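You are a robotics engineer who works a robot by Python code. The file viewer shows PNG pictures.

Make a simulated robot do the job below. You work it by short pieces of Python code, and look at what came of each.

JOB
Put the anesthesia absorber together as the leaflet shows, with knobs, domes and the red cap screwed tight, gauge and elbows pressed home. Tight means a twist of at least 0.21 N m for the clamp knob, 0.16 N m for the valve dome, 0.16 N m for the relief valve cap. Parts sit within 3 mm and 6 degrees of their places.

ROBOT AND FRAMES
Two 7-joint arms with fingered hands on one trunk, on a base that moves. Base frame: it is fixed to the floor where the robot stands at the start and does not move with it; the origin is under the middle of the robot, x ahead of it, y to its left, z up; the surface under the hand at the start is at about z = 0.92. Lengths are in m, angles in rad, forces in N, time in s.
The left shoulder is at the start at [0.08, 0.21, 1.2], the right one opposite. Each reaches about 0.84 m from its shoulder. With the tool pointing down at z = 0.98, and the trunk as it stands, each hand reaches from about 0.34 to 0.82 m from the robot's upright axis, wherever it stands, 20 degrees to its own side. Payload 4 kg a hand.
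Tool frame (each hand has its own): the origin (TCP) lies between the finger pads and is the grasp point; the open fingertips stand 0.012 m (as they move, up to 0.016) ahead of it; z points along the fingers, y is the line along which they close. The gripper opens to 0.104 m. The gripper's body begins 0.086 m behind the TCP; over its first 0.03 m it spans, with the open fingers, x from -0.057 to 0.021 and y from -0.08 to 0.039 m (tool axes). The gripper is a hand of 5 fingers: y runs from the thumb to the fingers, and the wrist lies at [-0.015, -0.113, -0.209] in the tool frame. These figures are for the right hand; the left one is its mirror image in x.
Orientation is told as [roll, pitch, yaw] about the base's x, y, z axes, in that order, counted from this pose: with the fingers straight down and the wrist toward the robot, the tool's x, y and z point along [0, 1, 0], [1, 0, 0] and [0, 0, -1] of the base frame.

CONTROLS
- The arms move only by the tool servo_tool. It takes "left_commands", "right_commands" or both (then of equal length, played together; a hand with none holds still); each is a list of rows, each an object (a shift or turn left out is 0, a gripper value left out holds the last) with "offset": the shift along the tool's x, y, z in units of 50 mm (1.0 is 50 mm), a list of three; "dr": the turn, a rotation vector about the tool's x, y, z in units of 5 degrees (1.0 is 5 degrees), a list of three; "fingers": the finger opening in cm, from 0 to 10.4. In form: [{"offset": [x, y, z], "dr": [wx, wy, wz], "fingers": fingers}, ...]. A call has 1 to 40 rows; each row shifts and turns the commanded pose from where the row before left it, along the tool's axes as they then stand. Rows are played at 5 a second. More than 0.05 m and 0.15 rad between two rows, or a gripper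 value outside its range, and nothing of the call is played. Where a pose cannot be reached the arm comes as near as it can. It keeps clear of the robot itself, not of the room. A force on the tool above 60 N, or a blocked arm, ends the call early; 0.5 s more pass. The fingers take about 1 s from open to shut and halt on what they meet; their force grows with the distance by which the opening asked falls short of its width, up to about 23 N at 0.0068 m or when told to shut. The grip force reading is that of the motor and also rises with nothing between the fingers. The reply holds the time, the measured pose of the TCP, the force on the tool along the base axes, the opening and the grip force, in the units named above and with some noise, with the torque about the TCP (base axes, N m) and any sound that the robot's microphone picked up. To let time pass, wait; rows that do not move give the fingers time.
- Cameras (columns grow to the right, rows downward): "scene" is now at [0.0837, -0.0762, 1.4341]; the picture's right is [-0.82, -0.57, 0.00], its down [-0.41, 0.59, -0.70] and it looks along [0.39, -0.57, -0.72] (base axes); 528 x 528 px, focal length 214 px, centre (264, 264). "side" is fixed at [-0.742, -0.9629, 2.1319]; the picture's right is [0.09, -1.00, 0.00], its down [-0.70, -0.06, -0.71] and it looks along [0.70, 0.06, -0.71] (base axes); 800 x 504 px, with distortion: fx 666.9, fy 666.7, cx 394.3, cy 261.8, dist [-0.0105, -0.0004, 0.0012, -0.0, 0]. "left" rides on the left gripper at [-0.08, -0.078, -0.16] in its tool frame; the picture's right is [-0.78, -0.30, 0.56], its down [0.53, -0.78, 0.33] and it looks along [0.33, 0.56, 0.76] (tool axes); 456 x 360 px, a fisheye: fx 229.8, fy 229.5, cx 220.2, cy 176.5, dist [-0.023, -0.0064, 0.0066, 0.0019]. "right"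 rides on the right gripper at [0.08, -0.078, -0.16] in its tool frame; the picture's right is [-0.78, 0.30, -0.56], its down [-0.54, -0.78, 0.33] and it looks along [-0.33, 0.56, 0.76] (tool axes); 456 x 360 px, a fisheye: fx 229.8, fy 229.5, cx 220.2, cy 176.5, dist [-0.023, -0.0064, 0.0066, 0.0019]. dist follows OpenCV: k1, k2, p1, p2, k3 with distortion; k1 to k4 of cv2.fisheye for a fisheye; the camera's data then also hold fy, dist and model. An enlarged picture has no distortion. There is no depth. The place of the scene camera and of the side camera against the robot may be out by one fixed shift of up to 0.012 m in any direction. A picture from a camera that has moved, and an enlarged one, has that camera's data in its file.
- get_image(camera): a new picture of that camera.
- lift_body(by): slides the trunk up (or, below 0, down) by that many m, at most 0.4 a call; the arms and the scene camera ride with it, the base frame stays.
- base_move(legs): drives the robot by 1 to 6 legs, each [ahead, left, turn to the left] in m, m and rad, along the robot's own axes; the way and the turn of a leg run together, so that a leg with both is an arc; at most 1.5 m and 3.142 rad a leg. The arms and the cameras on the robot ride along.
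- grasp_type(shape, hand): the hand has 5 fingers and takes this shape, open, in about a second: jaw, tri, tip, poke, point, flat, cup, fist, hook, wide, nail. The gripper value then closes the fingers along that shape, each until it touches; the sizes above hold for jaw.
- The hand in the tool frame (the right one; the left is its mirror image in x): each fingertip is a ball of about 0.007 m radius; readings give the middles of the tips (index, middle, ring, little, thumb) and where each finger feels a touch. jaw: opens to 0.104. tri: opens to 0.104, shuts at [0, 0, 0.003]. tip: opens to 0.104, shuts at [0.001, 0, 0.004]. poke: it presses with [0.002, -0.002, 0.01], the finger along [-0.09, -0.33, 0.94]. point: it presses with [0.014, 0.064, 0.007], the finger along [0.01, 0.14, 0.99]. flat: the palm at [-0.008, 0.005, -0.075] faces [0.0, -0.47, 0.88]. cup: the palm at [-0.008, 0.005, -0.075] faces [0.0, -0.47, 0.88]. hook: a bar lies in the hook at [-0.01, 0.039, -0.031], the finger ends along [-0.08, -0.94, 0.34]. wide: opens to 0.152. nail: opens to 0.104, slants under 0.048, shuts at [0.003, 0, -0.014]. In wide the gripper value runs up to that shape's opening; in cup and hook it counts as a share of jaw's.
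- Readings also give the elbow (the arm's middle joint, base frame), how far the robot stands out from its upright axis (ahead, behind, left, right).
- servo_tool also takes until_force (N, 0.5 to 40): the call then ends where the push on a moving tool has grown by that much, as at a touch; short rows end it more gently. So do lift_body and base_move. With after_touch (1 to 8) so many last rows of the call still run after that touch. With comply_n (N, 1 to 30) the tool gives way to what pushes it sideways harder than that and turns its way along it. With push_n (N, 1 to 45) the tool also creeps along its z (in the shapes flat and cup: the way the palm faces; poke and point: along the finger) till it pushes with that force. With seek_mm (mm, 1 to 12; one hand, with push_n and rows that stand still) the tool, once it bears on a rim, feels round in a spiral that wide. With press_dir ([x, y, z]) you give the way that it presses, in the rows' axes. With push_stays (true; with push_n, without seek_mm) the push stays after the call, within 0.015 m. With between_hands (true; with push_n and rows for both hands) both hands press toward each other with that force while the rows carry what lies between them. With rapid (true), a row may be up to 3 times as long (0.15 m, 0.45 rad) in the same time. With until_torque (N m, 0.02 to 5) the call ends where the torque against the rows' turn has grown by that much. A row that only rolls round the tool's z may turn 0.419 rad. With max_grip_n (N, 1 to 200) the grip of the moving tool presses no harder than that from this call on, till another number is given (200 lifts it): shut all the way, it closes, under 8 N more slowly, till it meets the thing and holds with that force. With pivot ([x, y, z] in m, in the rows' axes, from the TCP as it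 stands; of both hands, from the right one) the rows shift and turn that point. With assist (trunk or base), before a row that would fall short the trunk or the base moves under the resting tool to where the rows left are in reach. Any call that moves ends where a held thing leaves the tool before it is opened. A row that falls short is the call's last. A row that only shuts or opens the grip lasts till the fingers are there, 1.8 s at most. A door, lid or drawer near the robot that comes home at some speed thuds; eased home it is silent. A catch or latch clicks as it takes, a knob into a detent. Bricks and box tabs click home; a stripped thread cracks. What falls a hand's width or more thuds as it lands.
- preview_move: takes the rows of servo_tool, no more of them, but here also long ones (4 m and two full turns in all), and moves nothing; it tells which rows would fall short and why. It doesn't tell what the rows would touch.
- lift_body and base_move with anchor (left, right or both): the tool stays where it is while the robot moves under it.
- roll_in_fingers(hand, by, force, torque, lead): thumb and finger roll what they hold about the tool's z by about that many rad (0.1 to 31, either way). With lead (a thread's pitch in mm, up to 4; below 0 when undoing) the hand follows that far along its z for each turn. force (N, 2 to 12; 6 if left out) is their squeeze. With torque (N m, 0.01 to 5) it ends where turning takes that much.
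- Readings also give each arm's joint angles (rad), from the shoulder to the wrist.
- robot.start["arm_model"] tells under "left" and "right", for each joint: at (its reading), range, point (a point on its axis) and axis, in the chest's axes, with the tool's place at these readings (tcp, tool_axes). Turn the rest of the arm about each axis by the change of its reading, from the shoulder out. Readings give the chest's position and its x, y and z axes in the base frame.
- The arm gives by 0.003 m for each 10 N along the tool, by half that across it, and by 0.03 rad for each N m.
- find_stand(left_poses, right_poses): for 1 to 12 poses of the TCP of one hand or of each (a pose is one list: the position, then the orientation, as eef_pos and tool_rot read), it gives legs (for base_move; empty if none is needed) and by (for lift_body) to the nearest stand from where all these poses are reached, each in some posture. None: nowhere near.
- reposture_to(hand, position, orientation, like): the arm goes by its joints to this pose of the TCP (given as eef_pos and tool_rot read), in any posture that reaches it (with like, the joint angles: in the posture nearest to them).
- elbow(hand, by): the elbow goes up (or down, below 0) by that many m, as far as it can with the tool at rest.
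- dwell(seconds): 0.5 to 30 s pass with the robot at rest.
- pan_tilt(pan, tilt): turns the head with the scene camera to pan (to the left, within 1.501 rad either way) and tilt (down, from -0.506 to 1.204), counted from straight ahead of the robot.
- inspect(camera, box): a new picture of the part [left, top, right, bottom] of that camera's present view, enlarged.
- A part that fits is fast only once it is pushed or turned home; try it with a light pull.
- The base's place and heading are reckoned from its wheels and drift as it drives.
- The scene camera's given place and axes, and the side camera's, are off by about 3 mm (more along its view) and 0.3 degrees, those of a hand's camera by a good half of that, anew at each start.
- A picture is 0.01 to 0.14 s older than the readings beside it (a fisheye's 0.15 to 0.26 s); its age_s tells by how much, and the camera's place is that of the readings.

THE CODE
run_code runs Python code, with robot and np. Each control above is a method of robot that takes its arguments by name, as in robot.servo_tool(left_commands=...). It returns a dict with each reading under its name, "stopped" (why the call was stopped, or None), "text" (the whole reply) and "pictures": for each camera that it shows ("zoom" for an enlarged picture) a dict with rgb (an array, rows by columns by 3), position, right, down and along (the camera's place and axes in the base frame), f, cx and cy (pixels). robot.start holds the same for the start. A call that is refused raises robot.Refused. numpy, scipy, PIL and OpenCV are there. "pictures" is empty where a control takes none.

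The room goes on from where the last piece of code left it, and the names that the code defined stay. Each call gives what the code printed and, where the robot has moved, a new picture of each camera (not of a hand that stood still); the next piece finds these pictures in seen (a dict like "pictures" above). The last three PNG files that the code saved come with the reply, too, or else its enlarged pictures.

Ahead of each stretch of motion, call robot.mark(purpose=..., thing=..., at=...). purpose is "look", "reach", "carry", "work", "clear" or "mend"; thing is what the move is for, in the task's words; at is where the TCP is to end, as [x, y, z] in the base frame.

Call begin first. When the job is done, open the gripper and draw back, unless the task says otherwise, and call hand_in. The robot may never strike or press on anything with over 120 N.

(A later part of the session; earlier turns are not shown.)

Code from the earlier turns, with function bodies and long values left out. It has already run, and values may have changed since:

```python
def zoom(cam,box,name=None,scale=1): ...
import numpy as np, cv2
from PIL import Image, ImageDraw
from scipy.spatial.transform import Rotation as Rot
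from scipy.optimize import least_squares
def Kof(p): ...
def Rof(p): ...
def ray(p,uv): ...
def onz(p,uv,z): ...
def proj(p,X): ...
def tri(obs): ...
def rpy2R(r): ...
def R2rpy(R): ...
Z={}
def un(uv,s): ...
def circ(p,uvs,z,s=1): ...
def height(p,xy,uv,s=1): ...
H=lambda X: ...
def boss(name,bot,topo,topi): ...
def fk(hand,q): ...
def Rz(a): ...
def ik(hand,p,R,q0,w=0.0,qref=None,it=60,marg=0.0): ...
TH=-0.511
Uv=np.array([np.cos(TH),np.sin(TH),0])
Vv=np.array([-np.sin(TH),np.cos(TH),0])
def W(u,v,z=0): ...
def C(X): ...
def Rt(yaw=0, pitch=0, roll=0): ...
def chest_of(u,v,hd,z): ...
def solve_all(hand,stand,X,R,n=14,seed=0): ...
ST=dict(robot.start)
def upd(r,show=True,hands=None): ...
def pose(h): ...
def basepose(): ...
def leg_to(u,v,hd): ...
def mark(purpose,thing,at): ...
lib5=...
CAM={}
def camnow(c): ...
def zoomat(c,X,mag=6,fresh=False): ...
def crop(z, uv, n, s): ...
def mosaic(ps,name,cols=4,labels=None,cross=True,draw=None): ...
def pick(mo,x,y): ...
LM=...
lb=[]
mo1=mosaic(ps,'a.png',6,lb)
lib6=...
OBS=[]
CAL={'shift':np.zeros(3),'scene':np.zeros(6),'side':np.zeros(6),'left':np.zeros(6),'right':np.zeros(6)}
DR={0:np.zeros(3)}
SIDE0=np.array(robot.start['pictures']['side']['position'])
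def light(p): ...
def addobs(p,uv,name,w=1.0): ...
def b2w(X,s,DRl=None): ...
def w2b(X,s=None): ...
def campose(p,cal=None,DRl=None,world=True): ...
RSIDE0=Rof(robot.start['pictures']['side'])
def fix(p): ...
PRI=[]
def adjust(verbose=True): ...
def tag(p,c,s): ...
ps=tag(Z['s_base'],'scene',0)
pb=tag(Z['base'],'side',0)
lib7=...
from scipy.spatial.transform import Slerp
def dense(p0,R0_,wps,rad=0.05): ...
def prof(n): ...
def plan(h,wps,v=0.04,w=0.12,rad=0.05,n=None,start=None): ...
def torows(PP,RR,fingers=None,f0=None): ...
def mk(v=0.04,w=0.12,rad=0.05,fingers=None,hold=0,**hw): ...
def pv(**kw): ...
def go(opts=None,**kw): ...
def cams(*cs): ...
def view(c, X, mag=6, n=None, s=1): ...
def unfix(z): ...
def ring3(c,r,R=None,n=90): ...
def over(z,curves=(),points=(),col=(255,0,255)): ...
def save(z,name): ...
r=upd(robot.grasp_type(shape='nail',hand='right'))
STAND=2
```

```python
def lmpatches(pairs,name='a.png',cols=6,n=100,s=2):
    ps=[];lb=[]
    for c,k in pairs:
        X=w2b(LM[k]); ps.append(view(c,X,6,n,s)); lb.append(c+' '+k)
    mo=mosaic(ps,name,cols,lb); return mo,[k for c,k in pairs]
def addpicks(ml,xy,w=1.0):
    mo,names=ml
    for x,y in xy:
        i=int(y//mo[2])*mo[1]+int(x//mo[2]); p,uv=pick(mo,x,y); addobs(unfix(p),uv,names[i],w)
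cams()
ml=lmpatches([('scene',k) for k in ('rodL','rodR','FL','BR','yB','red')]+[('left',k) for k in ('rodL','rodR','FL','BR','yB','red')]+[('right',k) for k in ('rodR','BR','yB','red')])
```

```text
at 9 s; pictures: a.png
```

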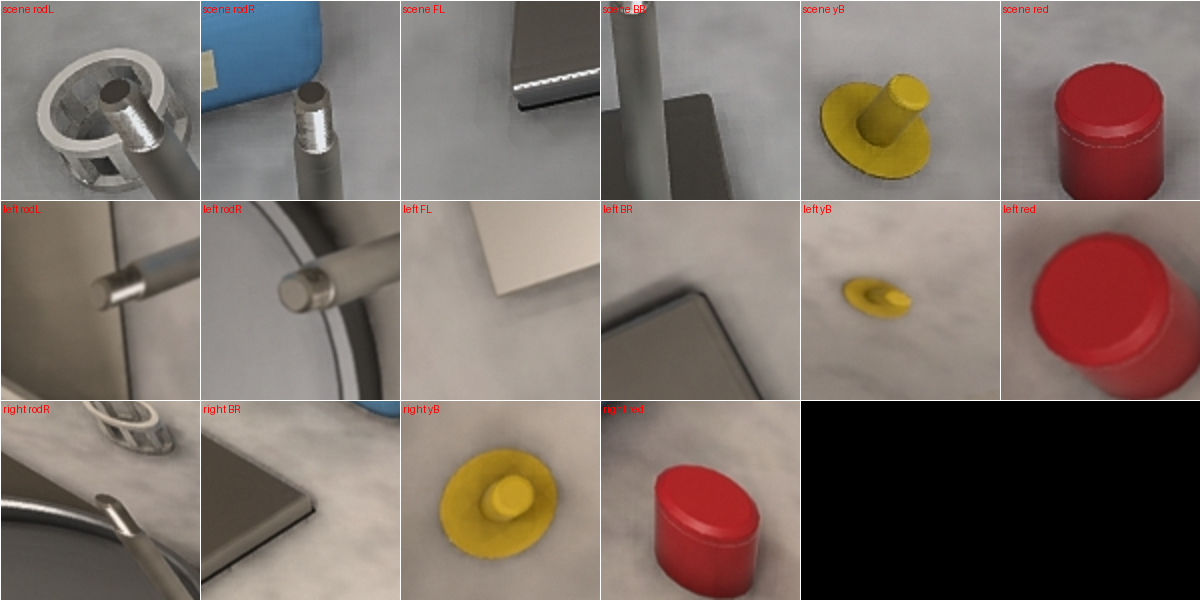

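```python
addpicks(ml,[(115,93),(312,93),(512,85),(709,95),(909,90),(1109,93),(101,294),(295,293),(497,295),(696,294),(899,299),(1100,297),(106,500),(309,497),(512,496),(708,497)])
adjust()
for k,v in LM.items(): print(k,C(v),C(w2b(v)))
lib8=r'''
from scipy.ndimage import map_coordinates, gaussian_filter
def edges(z,P,srch=6,sign=0):
    # nearest strong edge along the normals of the projected curve P
    uv=proj(z,P); t=np.gradient(uv,axis=0); nn=np.c_[t[:,1],-t[:,0]]; nn/=np.linalg.norm(nn,axis=1)[:,None]+1e-12
    im=z['rgb'].astype(float); s=np.arange(-srch-1,srch+1.01,0.25)
    pts=uv[:,None,:]+nn[:,None,:]*s[None,:,None]
    prof_=np.stack([map_coordinates(gaussian_filter(im[...,k],0.8),[pts[...,1],pts[...,0]],order=1,mode='nearest') for k in range(3)],-1)
    g=np.linalg.norm(prof_[:,8:]-prof_[:,:-8],axis=-1); sm=s[4:-4]
    gw=g*np.exp(-0.5*(sm/(srch*0.9))**2); j=gw.argmax(1)
    ok=(uv[:,0]>3)&(uv[:,1]>3)&(uv[:,0]<im.shape[1]-3)&(uv[:,1]<im.shape[0]-3)&(j>0)&(j<len(sm)-1)
    return uv+nn*sm[j][:,None],nn,g[np.arange(len(j)),j]*ok
def fitmodel(model,x0,sig,srchs=(8,4,2),thr=8):
    # model(x) -> list of (picture, Nx3 curve)
    x=np.array(x0,float)
    for srch in srchs:
        E=[edges(z,P,srch) for z,P in model(x)]
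        def res(y):
            r=[(((proj(z,P)-e)*n).sum(1)*np.minimum(g/25,1))[g>thr] for (z,P),(e,n,g) in zip(model(y),E)]
            return np.concatenate(r+[(y-np.array(x0))/np.array(sig)])
        s=least_squares(res,x,loss='cauchy',f_scale=max(0.6,srch/4),x_scale=np.array(sig)); x=s.x
    r=res(x); return x,(len(r),round(float(np.median(np.abs(r))),2))
def arc(c,r,a0=0,a1=360,R=None,n=None):
    t=np.radians(np.linspace(a0,a1,n or max(8,int(abs(a1-a0)/4))))+TH; P=np.c_[r*np.cos(t),r*np.sin(t),0*t]
    return np.array(c)+(P if R is None else P@R.T)
def azim(z,c):
    d=C(np.array(z['position'])-np.array(c)); return np.degrees(np.arctan2(d[1],d[0]))
def near(z,c,r,half=80,R=None): a=azim(z,c); return arc(c,r,a-half,a+half,R)
def far(z,c,r,half=80,R=None): a=azim(z,c)+180; return arc(c,r,a-half,a+half,R)
def up(h): return np.array([0,0,h])
def sheet(zs,name,cols=None):
    n=max(max(z['rgb'].shape[:2]) for z in zs); ps=[]
    for z in zs:
        o=dict(z); im=np.zeros((n,n,3),np.uint8); h,w=z['rgb'].shape[:2]; im[:h,:w]=z['rgb']; o['rgb']=im; ps.append(o)
    return mosaic(ps,name,cols or len(ps),[z.get('cam','') for z in zs])
'''
exec(lib8); open('lib.py','a').write(lib8)
cA=W(0.5306,-0.764,0.927)
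zs=[view('scene',cA,6),view('right',cA,5),view('left',cA,5)]
def mring(x,zs=zs):
    o=[]
    for z in zs:
        c=x[:3]
        o+=[(z,far(z,c,x[3],85)),(z,near(z,c,x[4],85)),(z,near(z,c-up(x[5]),x[3],60)),(z,far(z,c-up(x[5]),x[4],60))]
    return o
x,q=fitmodel(mring,np.r_[cA,0.0612,0.0511,0.007],[0.01]*3+[0.002]*3,srchs=(12,6,3,2)); print(C(x[:3]),x[3:],q); ringA=x[:3]
sheet([over(z,[P for zz,P in mring(x) if zz is z]) for z in zs],'a.png')
cup=w2b((LM['rodL']+LM['rodR'])/2); cup[2]=0.953
zs=[view('scene',cup,6),view('left',cup,5)]
sheet([over(z,[arc(cup,0.0685),arc(cup,0.0625),arc(cup-up(0.012),0.0625)]) for z in zs],'b.png')
print(C(cup))
```

```text
cost 17.841766034018463 n 43
shift [ 3.2  6.1 -6.9]
scene [-2.  -0.3  1.1 -0.8 -0.2 -0.3]
side [0.8 0.8 0.9 0.6 0.1 2.8]
left [ 0.5  0.6  1.1 -1.   0.4 -2.4]
right [ 0.8 -0.5 -1.5 -0.1  1.3  2.3]
{0: [0.0, 0.0, 0.0], 1: [0.1, 2.3, -3.6], 2: [-1.3, 3.5, -3.2]}
[('left', 1, 'red', np.float64(0.9)), ('right', 1, 'red', np.float64(1.4)), ('scene', 0, 'red', np.float64(1.7)), ('right', 2, 'BR', np.float64(0.9))]
rodL [ 0.5945 -0.2834  1.1055] [ 0.597  -0.2858  1.1055]
rodR [ 0.595  -0.4992  1.1055] [ 0.5983 -0.5017  1.1055]
FL [ 0.5158 -0.2576  0.929 ] [ 0.5183 -0.2603  0.929 ]
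BR [ 0.6742 -0.5252  0.9289] [ 0.6775 -0.5274  0.9289]
yB [ 0.4914 -0.8856  0.9414] [ 0.4959 -0.8883  0.9414]
red [ 0.8644 -0.5655  0.9544] [ 0.8679 -0.5671  0.9544]
BL [ 0.6734 -0.2577  0.929 ] [ 0.6759 -0.2599  0.929 ]
yA [0.4995 0.0563 0.9414] [0.501  0.0536 0.9414]
Traceback (most recent call last):
  File "code20", line 50, in <module>
    x,q=fitmodel(mring,np.r_[cA,0.0612,0.0511,0.007],[0.01]*3+[0.002]*3,srchs=(12,6,3,2)); print(C(x[:3]),x[3:],q); ringA=x[:3]
        ~~~~~~~~^^^^^^^^^^^^^^^^^^^^^^^^^^^^^^^^^^^^^^^^^^^^^^^^^^^^^^^^^^^^^^^^^^^^^^^^^
ValueError: operands could not be broadcast together with shapes (30,2) (29,2)
at 9 s; pictures: 079_zoom.png, 080_zoom.png, 081_zoom.png
```

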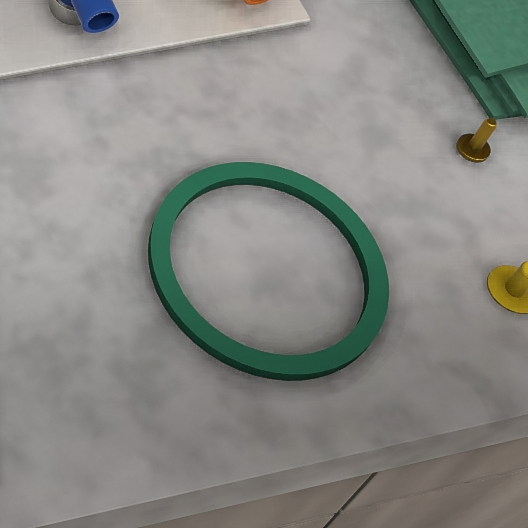

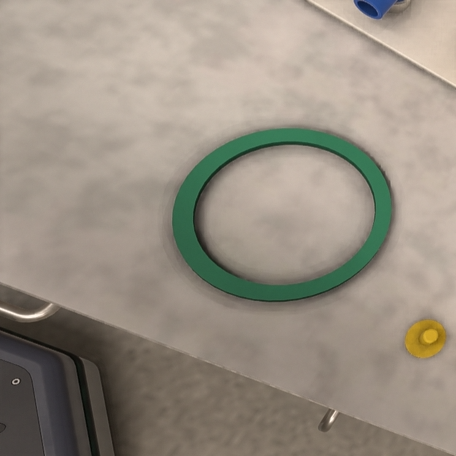

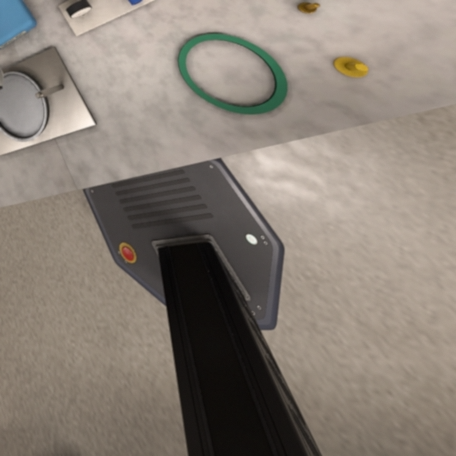

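```python
lib9=r'''
def arc(c,r,a0=0,a1=360,R=None,n=None):
    t=np.radians(np.linspace(a0,a1,n or max(8,int(abs(a1-a0)/4+0.37))))+TH; P=np.c_[r*np.cos(t),r*np.sin(t),0*t]
    return np.array(c)+(P if R is None else P@R.T)
'''
exec(lib9); open('lib.py','a').write(lib9)
x,q=fitmodel(mring,np.r_[cA,0.0612,0.0511,0.007],[0.01]*3+[0.002]*3,srchs=(12,6,3,2)); print(C(x[:3]),x[3:],q); ringA=x[:3]
sheet([over(z,[P for zz,P in mring(x) if zz is z]) for z in zs],'a.png')
cup=w2b((LM['rodL']+LM['rodR'])/2); cup[2]=0.953
zs2=[view('scene',cup,6,300,2),view('left',cup,5,300,2)]
sheet([over(z,[arc(cup,0.0685),arc(cup,0.0625),arc(cup-up(0.012),0.0625)]) for z in zs2],'b.png')
print(C(cup))
```

```text
[ 0.5346 -0.7667  0.9243] [0.0613 0.0508 0.0068] (436, 0.25)
[ 0.5977 -0.3937  0.953 ]
at 9 s; pictures: a.png, b.png
```

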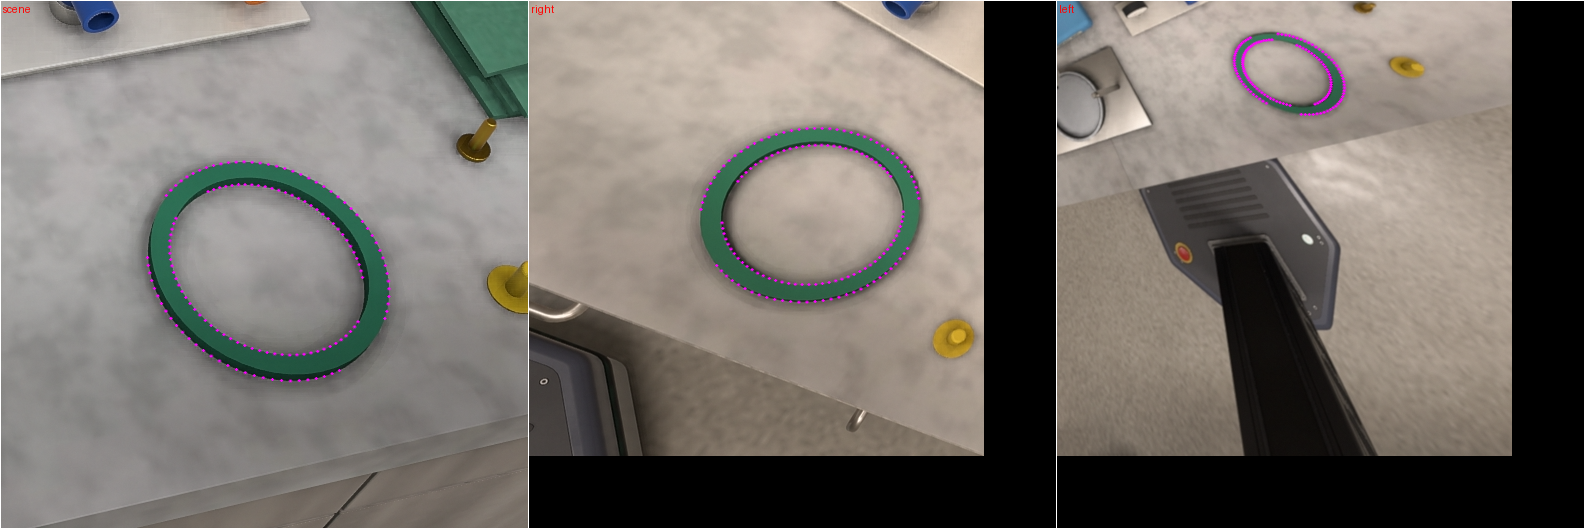

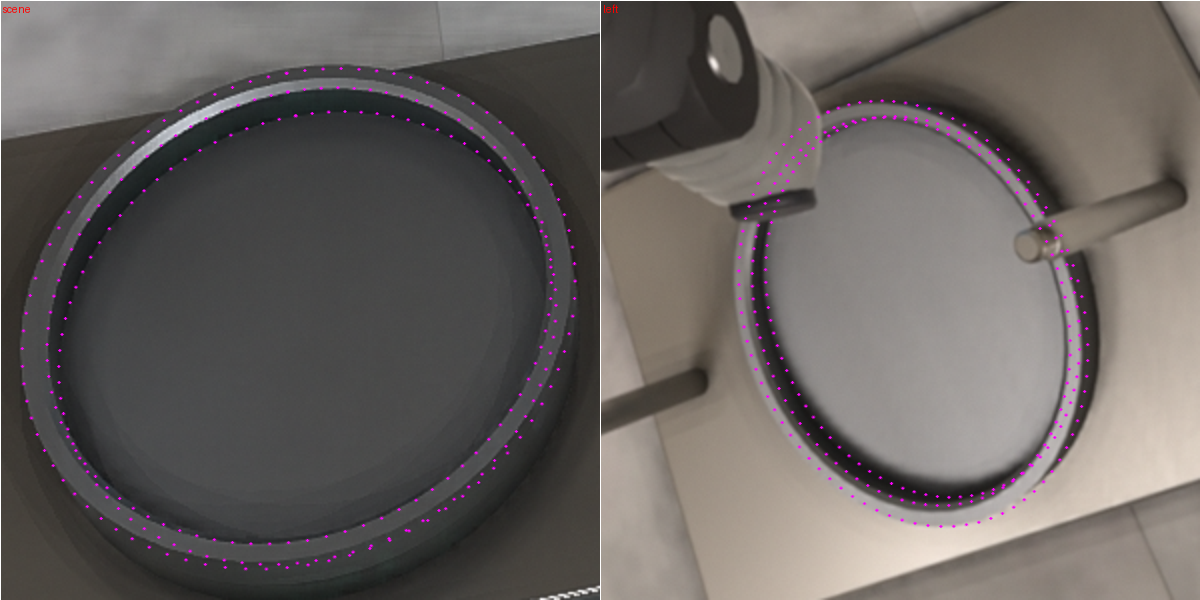

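```python
gA=ringA-0.056*Uv; gA[2]=0.96
parkL=(W(0.47,-0.17,1.13),Rt(-30))
kw=dict(right=[(gA+up(0.08),Rt(0)),(gA,Rt(0))],left=[(W(0.58,-0.45,1.32),Rt(-10)),parkL],fingers={'right':2.4})
pl=pv(**kw)
```

```text
15 rows: every row is in reach
left fingertips at the last pose, as now bent (base frame): [[0.35, -0.43, 1.126], [0.366, -0.422, 1.125], [0.381, -0.414, 1.129], [0.392, -0.404, 1.148], [0.296, -0.326, 1.127]]
right fingertips at the last pose, as now bent (base frame): [[0.092, -0.93, 0.957], [0.033, -0.908, 1.006], [0.022, -0.921, 1.013], [0.015, -0.93, 1.017], [-0.011, -0.874, 0.958]]
at 9 s; pictures: scene, side
```

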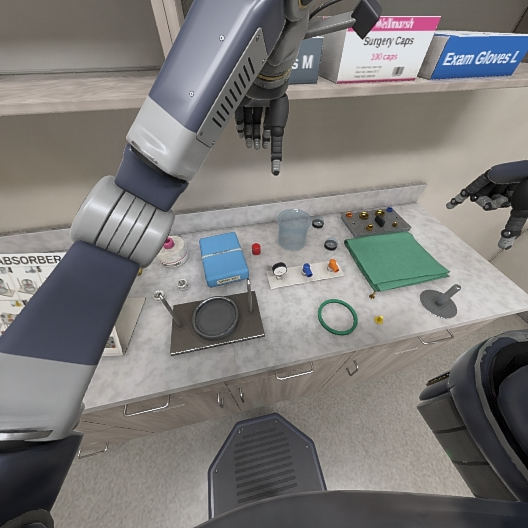

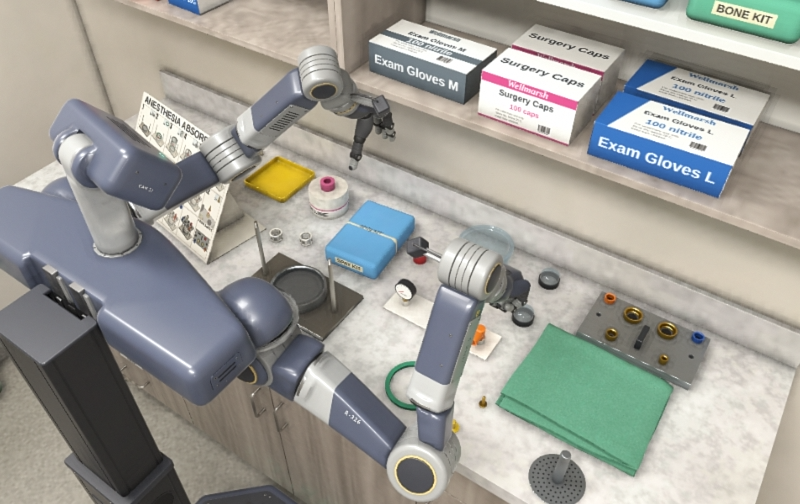

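```python
mark('reach','lower gasket ring',gA)
r=go(**kw); print(r['right_fingertips'],basepose())
```

```text
t=13.8 stopped=None
 right uvz=[ 0.4779 -0.7677  0.9615] rpy=[-0.1  0.1  0.1] w=0.0238 gf=0.1 F=[0.4, 0.5, -0.5] T=[0.0, 0.01, 0.03] q=[ 1.54 -0.36 -0.68  2.23  0.29 -1.54 -0.89] el=[ 0.211 -0.553  1.041]
 left uvz=[ 0.4686 -0.1713  1.1299] rpy=[ -0.1  -0.1 -29.9] w=0.1036 gf=0.0 F=[-0.2, 0.2, -0.5] T=[-0.01, 0.01, -0.01] q=[ 1.78  0.96 -1.13  2.29  1.46 -1.63 -0.19] el=[ 0.163 -0.019  1.143]
 | left joints allow a turn about the tool's z of: [2.793, -0.698]
 | right joints allow a turn about the tool's z of: [1.745, -4.014]
   right err uvz mm [-0.7 -1.   1.5] deg [-0.11  0.06  0.06]
   left err uvz mm [-1.4 -1.3 -0.1] deg [-0.11 -0.07  0.15]
[[0.0025, 0.0189, -0.013], [-0.0091, -0.0034, -0.0473], [-0.0248, -0.0075, -0.0549], [-0.036, -0.0082, -0.061], [0.0013, -0.0203, -0.015]] (array([ 0.1475, -0.4631]), np.float64(-0.2291831180523295), 1.3195)
at 14 s; pictures: scene, right, left, side
```

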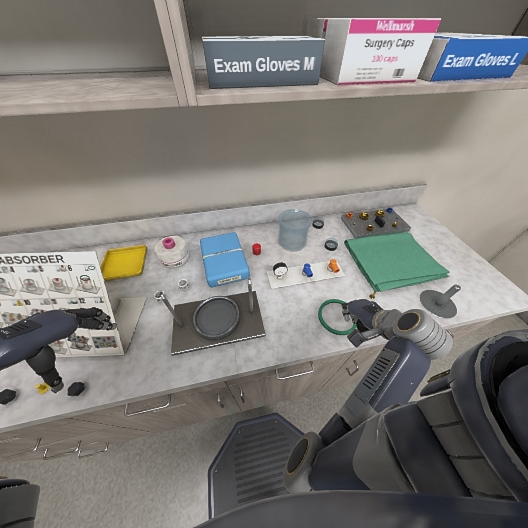

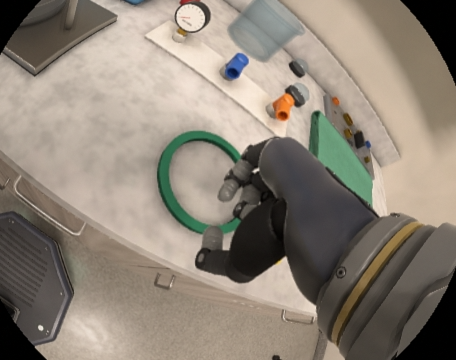

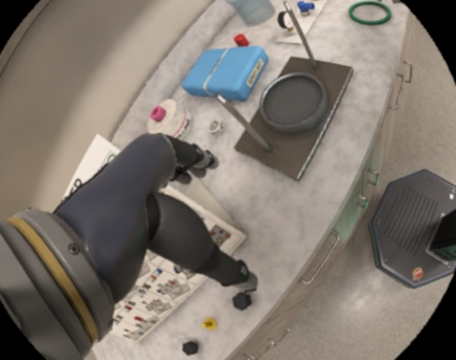

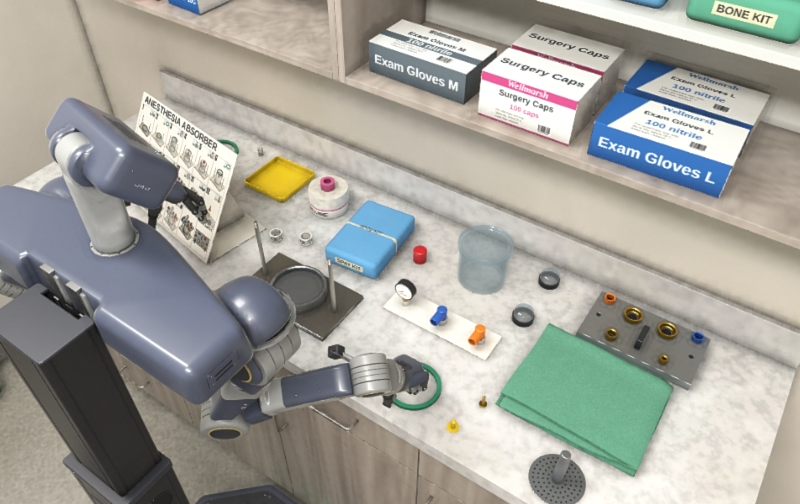

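```python
cams()
def tips(h):
    p,R=pose(h); return np.array(ST[h+'_fingertips'])@R.T+p
T=tips('right'); mid=(T[0]+T[4])/2
z1=view('right',mid,3); z2=view('side',mid,6,456,1); z3=view('right',ringA,2.2)
cv=[arc(ringA+up(0.002),0.0612),arc(ringA+up(0.002),0.051)]
sheet([over(z1,cv,[T[0],T[4]]),over(z2,cv,[T[0],T[4]]),over(z3,cv)],'a.png')
print(C(T[0]),C(T[4]))
```

```text
[ 0.4968 -0.7652  0.9745] [ 0.4576 -0.7664  0.9765]
at 14 s; pictures: a.png
```

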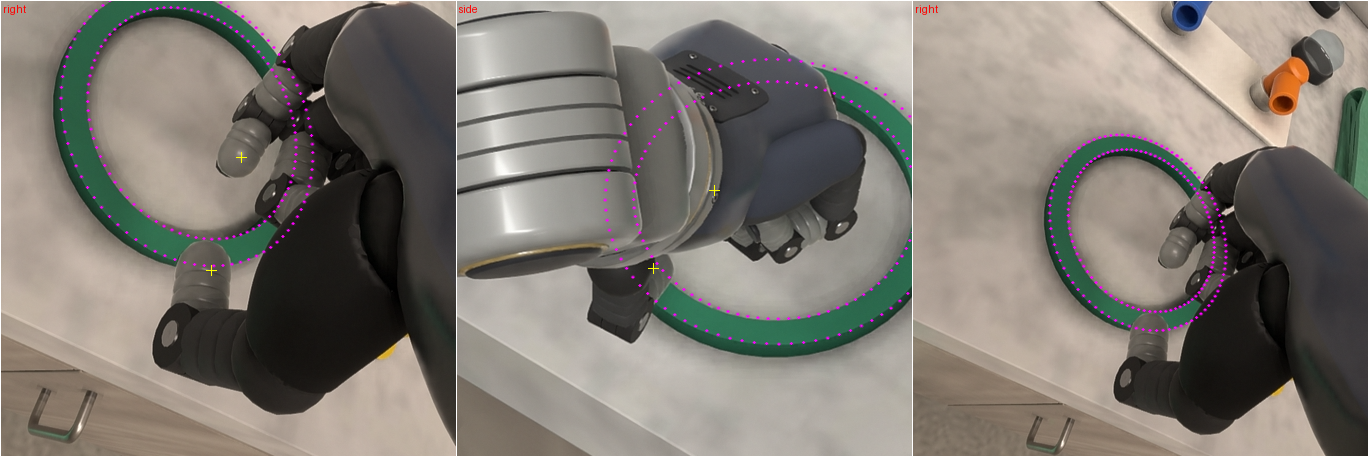

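```python
z4=view('side',ringA,6); z5=view('scene',ringA,6)
for zz in ([z3],[z3,z4],[z3,z4,z5],[z3]+zs[:2]):
    x,q=fitmodel(lambda x:mring(x,zz),np.r_[ringA,0.0612,0.051,0.007],[0.01]*3+[0.0001]*3,srchs=(12,8,6,3,2)); print(C(x[:3]),x[3:],q)
x,q=fitmodel(lambda x:mring(x,[z3,z4,z5]),np.r_[ringA,0.0612,0.051,0.007],[0.01]*3+[0.0001]*3,srchs=(12,8,6,3,2))
sheet([over(z,[P for zz,P in mring(x,[z])]) for z in (z3,z4,z5)],'a.png')
print(CAM['side']['position'],CAM['scene']['position'],ST['chest position'])
```

```text
[ 0.5342 -0.7668  0.9251] [0.0612 0.0508 0.007 ] (131, 0.15)
[ 0.5334 -0.7665  0.926 ] [0.061  0.0505 0.007 ] (232, 0.25)
[ 0.5337 -0.7664  0.9257] [0.061  0.0506 0.007 ] (349, 0.25)
[ 0.5344 -0.7667  0.9248] [0.0612 0.0508 0.0071] (419, 0.22)
[-0.742  -0.9629  2.1319] [-0.003  -0.5483  1.5495] [-0.0949, -0.4773, 1.3195]
at 14 s; pictures: none, as the robot has not moved
```

```python
p,R=pose('right'); tgt=W(0.4787,-0.7685,0.905)
mark('reach','lower gasket ring',tgt)
r=go(opts={'until_force':3},right=[(W(0.4787,-0.7685,0.93),Rt(0)),(tgt,Rt(0))],v=0.006)
print([C(t) for t in tips('right')[[0,4]]])
```

```text
t=16.8 stopped=stopped in row 11 (right hand): the force on the tool changed by as much as was asked; the commanded pose now lies on the row's line, as far along as the tool got
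 right uvz=[ 0.4774 -0.7688  0.9128] rpy=[0.  0.  0.1] w=0.0236 gf=0.0 F=[-0.5, 0.0, 0.4] T=[0.0, -0.01, 0.02] q=[ 1.53 -0.44 -0.6   2.1   0.3  -1.39 -1.02] el=[ 0.213 -0.53   1.053]
 | right_touch: [[0.0061, 0.0149, -0.0062], -, -, -, -]
 | right joints allow a turn about the tool's z of: [1.92, -4.014]
   right err uvz mm [-1.3 -0.3  7.8] deg [0.   0.   0.06]
[array([ 0.4964, -0.7664,  0.9274]), array([ 0.4571, -0.7676,  0.9278])]
at 17 s; pictures: scene, right, side
```

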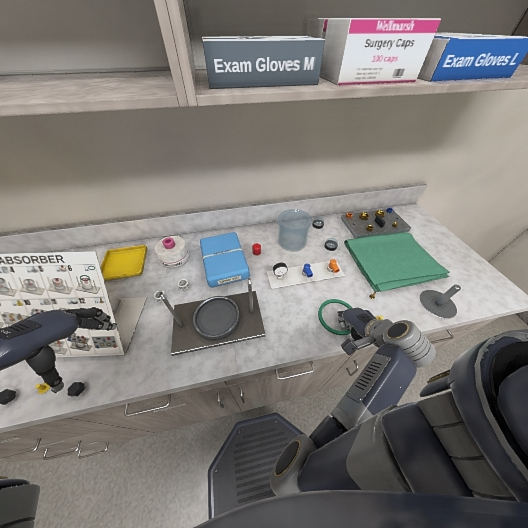

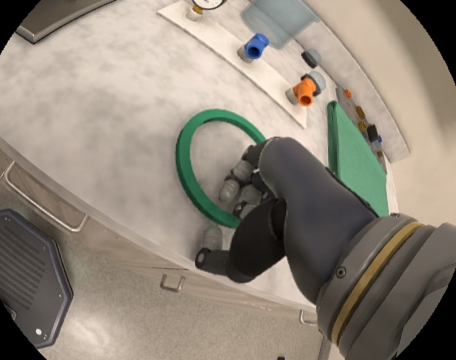

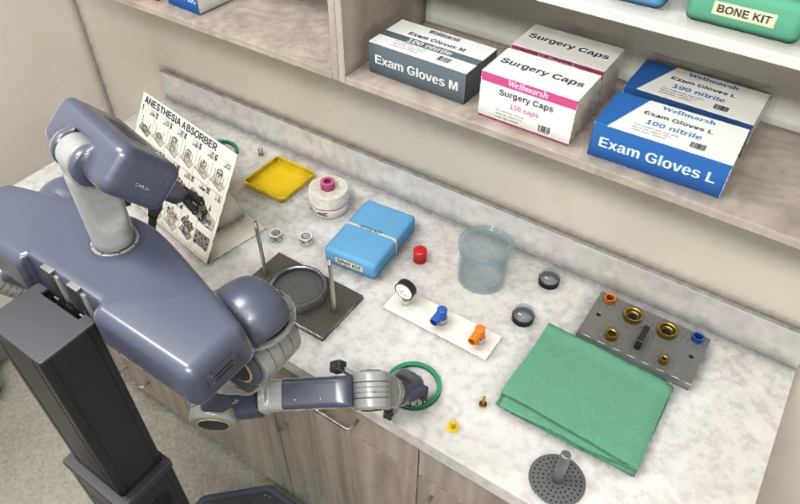

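```python
mark('reach','lower gasket ring',pose('right')[0])
r=upd(robot.servo_tool(right_commands=[{'fingers':0},{},{}],max_grip_n=8,push_n=3),hands=['right']); print(r['right_fingertips'])
cams('right'); T=tips('right'); mid=(T[0]+T[4])/2
za=view('right',mid,4)
p,R=pose('right')
mark('carry','lower gasket ring',p+up(0.035))
r=go(right=[(p+up(0.035),R)],v=0.008); print(r['right_fingertips'])
cams(); T=tips('right'); mid=(T[0]+T[4])/2
zb=view('right',mid,4); zc=view('right',mid+0.05*Uv,2.2)
sheet([za,zb,zc],'g1.png')
```

```text
t=19.3 stopped=None
 right uvz=[ 0.4773 -0.7695  0.9125] rpy=[-0.1 -0.2  0.1] w=0.0049 gf=7.7 F=[0.3, -1.3, 3.3] T=[0.01, -0.05, -0.02] q=[ 1.53 -0.44 -0.6   2.1   0.31 -1.38 -1.03] el=[ 0.213 -0.53   1.053]
 | left_mean force: [-0.04, 0.14, 0.18]
 | right_mean force: [0.34, -0.46, 3.71]
 | right_touch: [[0.0035, 0.0047, -0.0092], -, -, -, [0.0013, -0.0072, -0.014]]
 | right joints allow a turn about the tool's z of: [1.92, -4.014]
[[0.0043, 0.008, -0.0143], [-0.0081, -0.0032, -0.0575], [-0.0248, -0.0065, -0.0655], [-0.0361, -0.0067, -0.0701], [0.0031, -0.0131, -0.0146]]
t=21.1 stopped=None
 right uvz=[ 0.4779 -0.7692  0.9465] rpy=[-0.1 -0.1  0.1] w=0.0046 gf=8.3 F=[0.1, 0.1, 0.9] T=[-0.02, 0.05, 0.01] q=[ 1.52 -0.38 -0.65  2.19  0.29 -1.49 -0.92] el=[ 0.212 -0.55   1.049]
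 | right_touch: [[0.003, 0.003, -0.0123], -, -, -, [0.0013, -0.0077, -0.0113]]
 | right joints allow a turn about the tool's z of: [1.92, -4.014]
   right err uvz mm [ 0.7  0.3 -1. ] deg [-0.    0.17 -0.  ]
[[0.0039, 0.0081, -0.0135], [-0.0078, -0.0032, -0.0597], [-0.0247, -0.0042, -0.066], [-0.0366, -0.006, -0.0718], [0.0031, -0.0131, -0.0146]]
at 21 s; pictures: scene, right, side, g1.png
```

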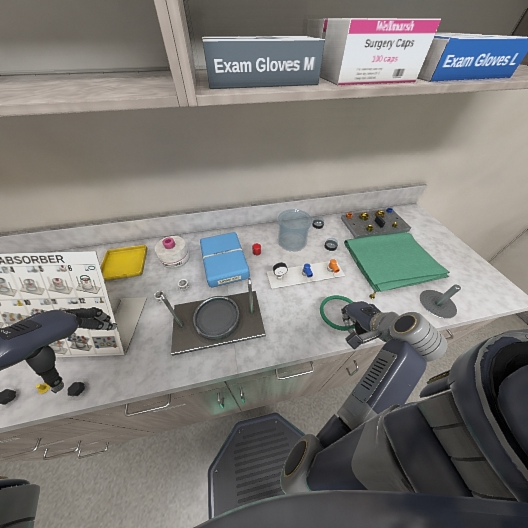

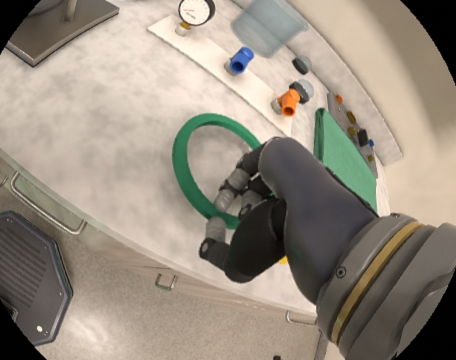

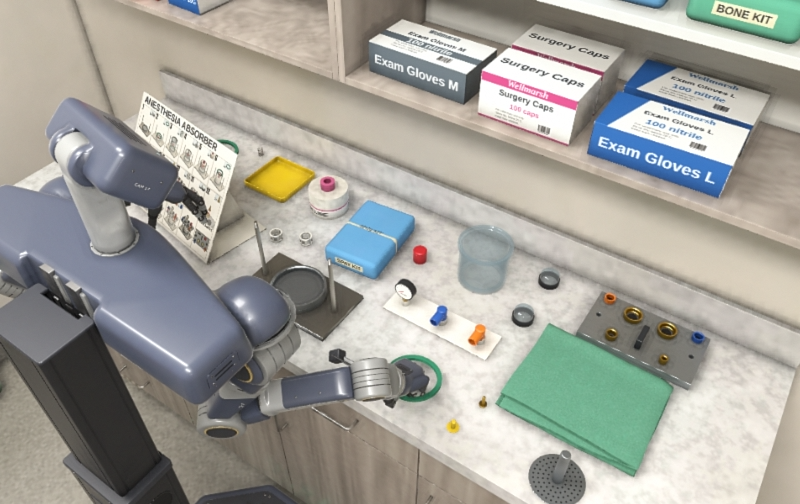

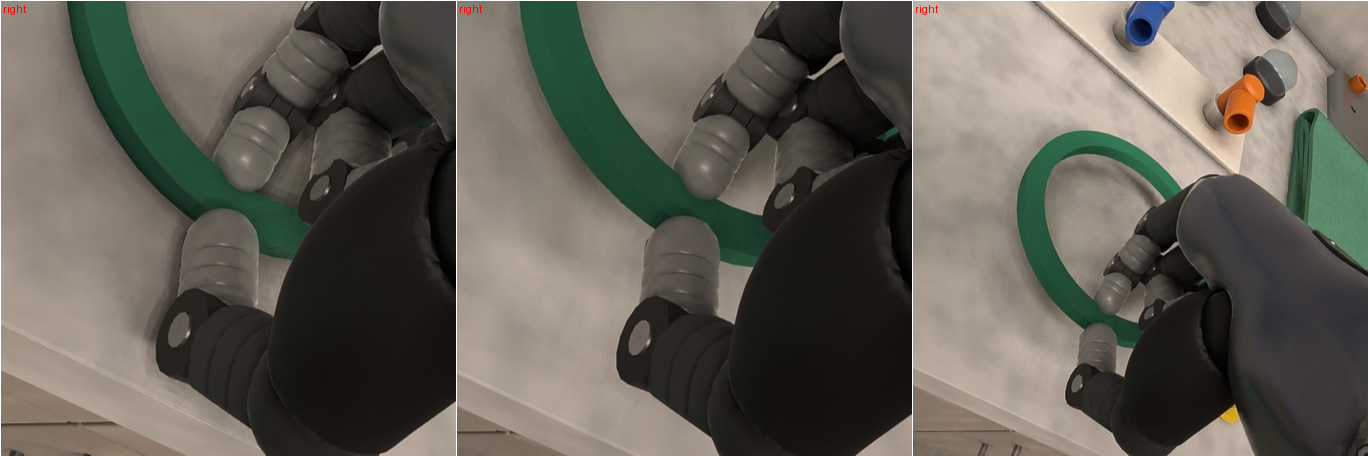

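```python
def tilt(a,b): return Rot.from_rotvec(a*Uv+b*Vv).as_matrix()
def mringT(x,zs):
    o=[];R=tilt(x[3],x[4]);c=x[:3];n=R[:,2]
    for z in zs:
        o+=[(z,far(z,c,0.0612,85,R)),(z,near(z,c,0.0508,85,R)),(z,near(z,c-0.007*n,0.0612,60,R)),(z,far(z,c-0.007*n,0.0508,60,R))]
    return o
def greenmask(z):
    im=z['rgb'].astype(float); return (im[...,1]>1.35*im[...,0]+4)&(im[...,1]>im[...,2]*1.1)
def ringpts(x,n=120):
    R=tilt(x[3],x[4]); return [arc(x[:3]-h*R[:,2],r,R=R,n=n) for r in (0.0612,0.0508) for h in (0,0.007)]
p,R=pose('right'); c0=p+0.053*Uv+up(0.002)
zz=[view('right',c0,2.2),view('side',c0,6),view('scene',c0,6)]
best=None
for b in (0.05,0.12,0.2,0.28):
    c1=p+up(0.015)-0.002*Uv+0.056*(np.cos(b)*Uv-np.sin(b)*up(1))+0.003*Vv
    x,q=fitmodel(lambda x:mringT(x,zz),np.r_[c1,0,b],[0.01]*3+[0.3]*2,srchs=(12,8,5,3,2)); print(C(x[:3]),np.degrees(x[3:]),q)
    if best is None or q[1]<best[1][1]: best=(x,q)
x=best[0]
sheet([over(z,[P for _,P in mringT(x,[z])]) for z in zz],'g2.png')
```

```text
[ 0.533  -0.7661  0.955 ] [-0.3165  5.2574] (337, 0.44)
[ 0.533 -0.766  0.955] [-0.3109  5.2598] (337, 0.44)
[ 0.5293 -0.7661  0.9552] [-0.6605 12.1523] (233, 0.38)
[ 0.5281 -0.7663  0.952 ] [ 2.1532 15.243 ] (233, 0.44)
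at 21 s; pictures: none, as the robot has not moved
```

View /workdir/runs/start0/g2.png

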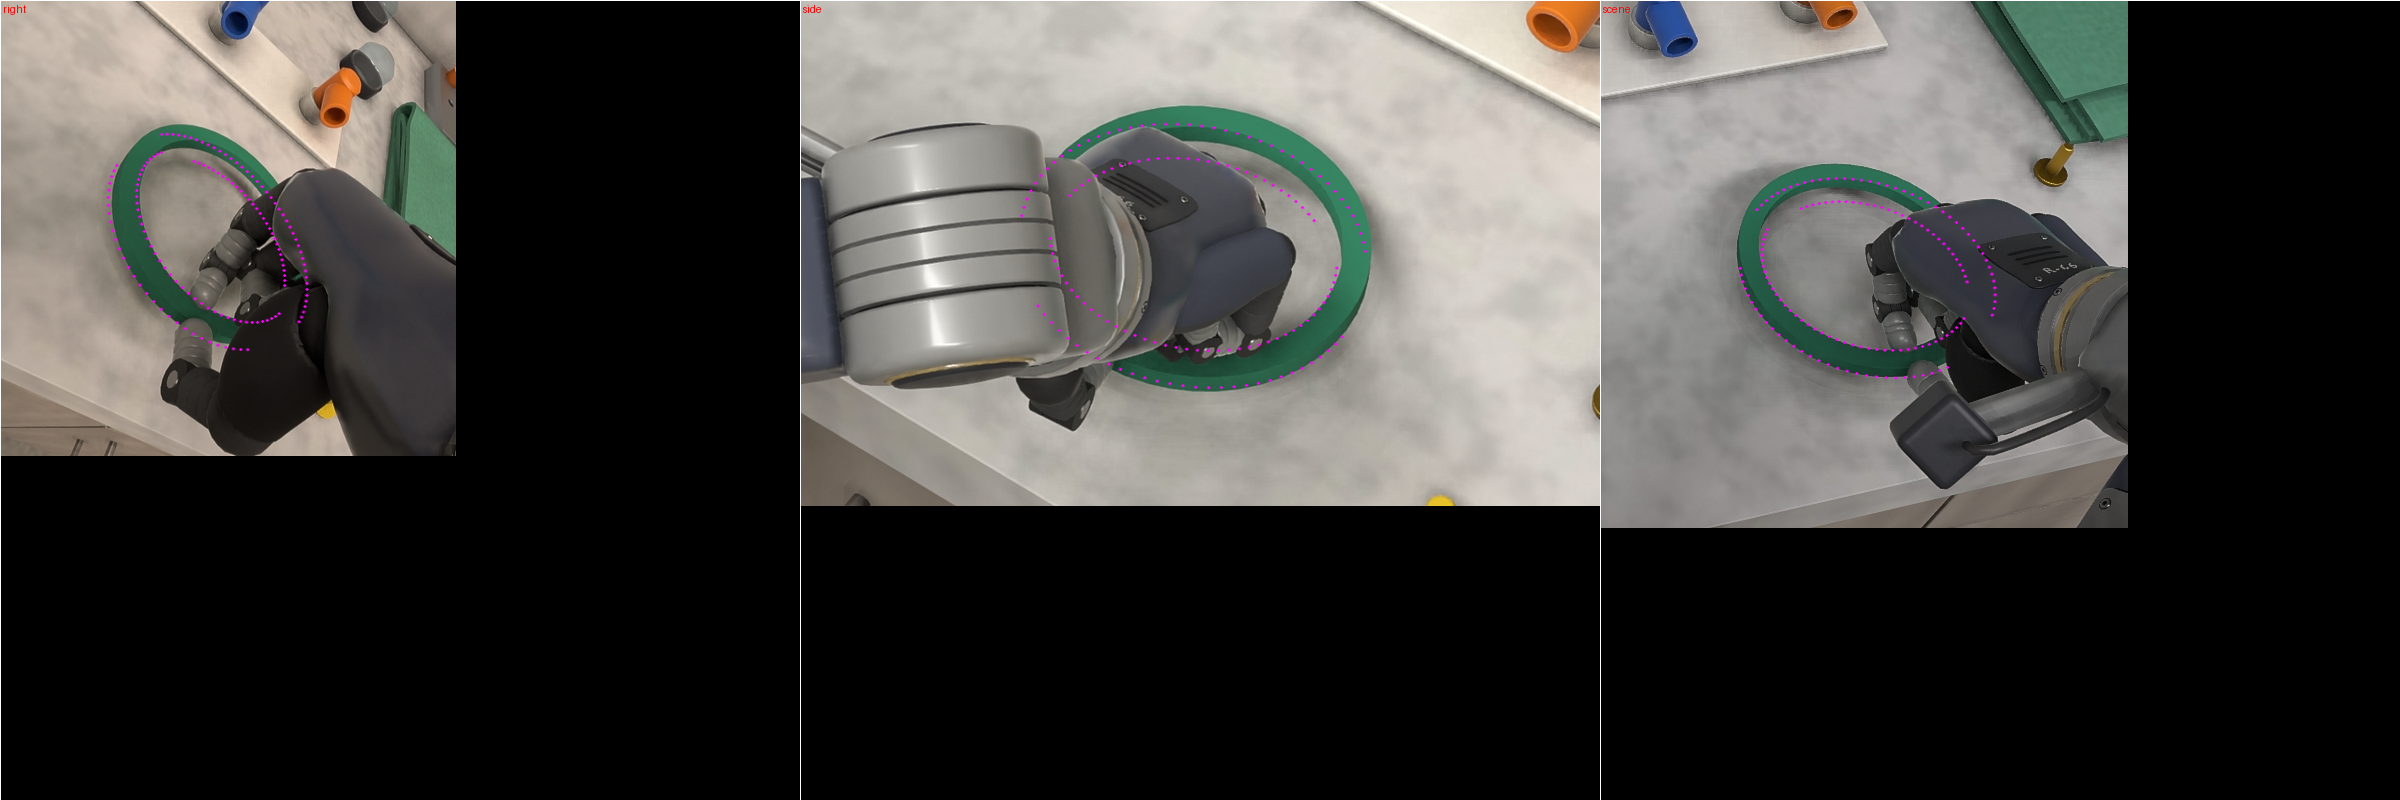

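```python
lib10=r'''
def sheet(zs,name,cols=None,n=None):
    n=n or min(528,max(min(z['rgb'].shape[:2]) for z in zs)); ps=[]
    for z in zs:
        h,w=z['rgb'].shape[:2]
        ps.append(z if (h,w)==(n,n) else crop(z,(w/2,h/2),n,1))
    return mosaic(ps,name,cols or min(len(ps),1600//n),[z.get('cam','') for z in zs])
def tilt(a,b): return Rot.from_rotvec(a*Uv+b*Vv).as_matrix()
def tips(h):
    p,R=pose(h); return np.array(ST[h+'_fingertips'])@R.T+p
def intool(h,X): p,R=pose(h); return R.T@(np.array(X)-p)
def fromtool(h,x): p,R=pose(h); return p+R@np.array(x)
'''
exec(lib10); open('lib.py','a').write(lib10)
off=intool('right',W(0.533,-0.766,0.955)); print(off)
Rp=Rt(10); cupc=cup.copy(); cupc[2]=0.955+0.002+0.02
tg=cupc-Rp@off; print(C(tg))
mark('carry','lower gasket ring',tg)
kw=dict(right=[(W(0.455,-0.72,0.985),Rt(0)),(W(0.445,-0.56,0.99),Rt(5)),(W(0.455,-0.43,0.99),Rt(10)),(tg+up(0.012),Rp),(tg,Rp)],v=0.03)
cmd,pl=mk(**kw); PP,RR=pl['right']; rodR=w2b(LM['rodR'])
print(min(np.linalg.norm((p+R@off-rodR)[:2]) for p,R in zip(PP,RR))-0.0612-0.006)
pv(**kw)
r=go(**kw)
```

```text
[ 0.0032  0.0551 -0.0084]
[ 0.544  -0.4064  0.9686]
0.0285555421167884
17 rows: every row is in reach
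right fingertips at the last pose, as now bent (base frame): [[0.285, -0.618, 0.982], [0.27, -0.626, 1.028], [0.263, -0.641, 1.035], [0.258, -0.652, 1.04], [0.264, -0.612, 0.984]]
t=26.9 stopped=None
 right uvz=[ 0.5421 -0.4051  0.9673] rpy=[ 0.1  0.2 10.1] w=0.0047 gf=7.8 F=[0.3, -1.0, -0.8] T=[0.01, 0.02, 0.01] q=[-0.23  0.3  -0.74  1.81 -0.25 -1.57  0.76] el=[ 0.306 -0.669  1.027]
 | right_touch: [[0.0039, 0.0021, -0.013], -, -, -, [0.0026, -0.0078, -0.0126]]
 | right joints allow a turn about the tool's z of: [0.873, -4.014]
   right err uvz mm [-1.9  1.3 -1.3] deg [0.02 0.24 0.08]
at 27 s; pictures: scene, right, side
```

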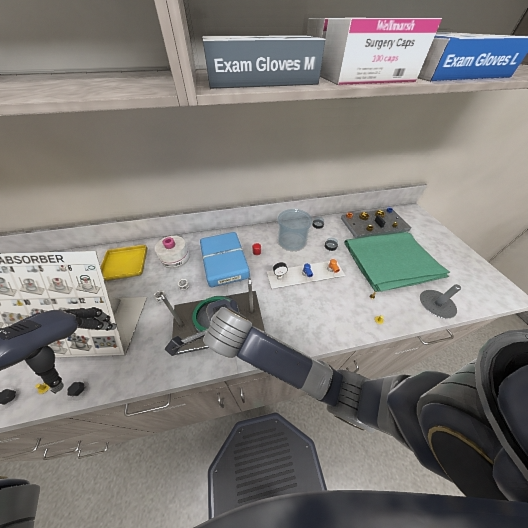

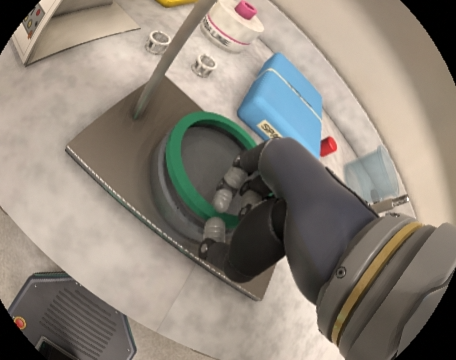

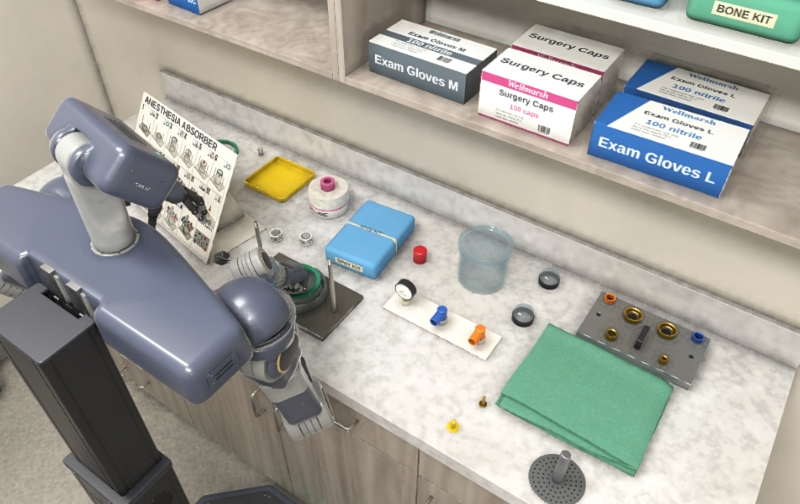

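```python
cams()
c0=fromtool('right',off)
zz=[view('right',c0,2.2),view('side',c0,6,500),view('scene',c0,6),view('left',c0,4.5)]
x,q=fitmodel(lambda x:mringT(x,zz),np.r_[c0,-0.016,0.09],[0.005]*3+[0.1]*2,srchs=(6,4,3,2)); print('ring',C(x[:3]),np.degrees(x[3:]),q,intool('right',x[:3]))
cup[2]=0.9545
cv=[arc(cup,0.0685),arc(cup,0.065)]
sheet([over(over(z,[P for _,P in mringT(x,[z])]),cv,col=(0,255,255)) for z in zz],'g2.png',2)
```

```text
ring [ 0.5943 -0.3892  0.9762] [-0.8726  6.4188] (399, 0.43) [ 0.0065  0.0541 -0.0091]
at 27 s; pictures: g2.png
```

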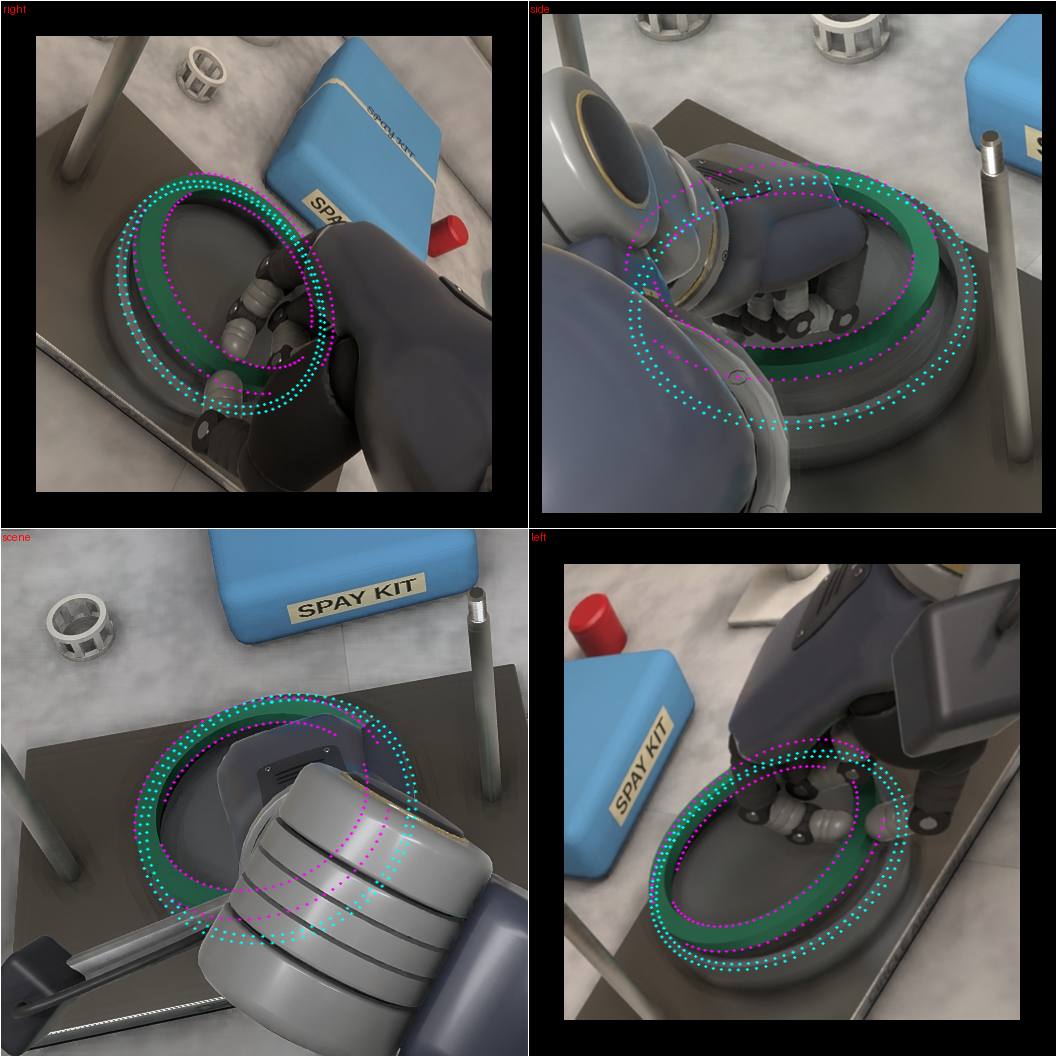

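```python
def mcup(x,zs): return [(z,near(z,x[:3],0.0685,70)) for z in zs]+[(z,near(z,x[:3],0.065,70)) for z in zs]
xc,q=fitmodel(lambda x:mcup(x,[zz[0],zz[1],zz[3]]),cup,[0.003,0.003,0.001],srchs=(3,2,2),thr=4); print(C(xc),q)
d=(cup+xc)/2-x[:3]; d[2]=0; d+=0.0003*Uv; print(C(d))
p,R=pose('right'); t1=p+d-up(0.003); t2=p+d; t2[2]=0.944
mark('carry','lower gasket ring',t2)
r=go(opts={'until_force':2.5},right=[(t1,R),(t2,R)],v=0.004,rad=0.003)
cams(); c0=fromtool('right',[0.0065,0.0541,-0.0091])
zz=[view('right',c0,2.2),view('side',c0,6,456),view('left',c0,4.5)]
sheet(zz,'g2.png')
```

```text
[ 0.5975 -0.395   0.9545] (129, 0.41)
[ 0.0036 -0.0051  0.    ]
t=29.1 stopped=stopped in row 8 (right hand): the force on the tool changed by as much as was asked; the commanded pose now lies on the row's line, as far along as the tool got
 right uvz=[ 0.5466 -0.4096  0.9519] rpy=[ 0.1  0.2 10.1] w=0.0038 gf=8.2 F=[0.2, 0.7, 1.0] T=[-0.01, -0.01, 0.02] q=[-0.21  0.26 -0.73  1.78 -0.27 -1.5   0.74] el=[ 0.294 -0.672  1.029]
 | right_touch: [[0.0013, 0.0011, -0.0103], -, -, -, [0.0028, -0.0082, -0.0123]]
 | right joints allow a turn about the tool's z of: [0.873, -4.014]
   right err uvz mm [0.9 0.6 7.9] deg [ 0.01 -0.06  0.  ]
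at 29 s; pictures: scene, right, side, g2.png
```

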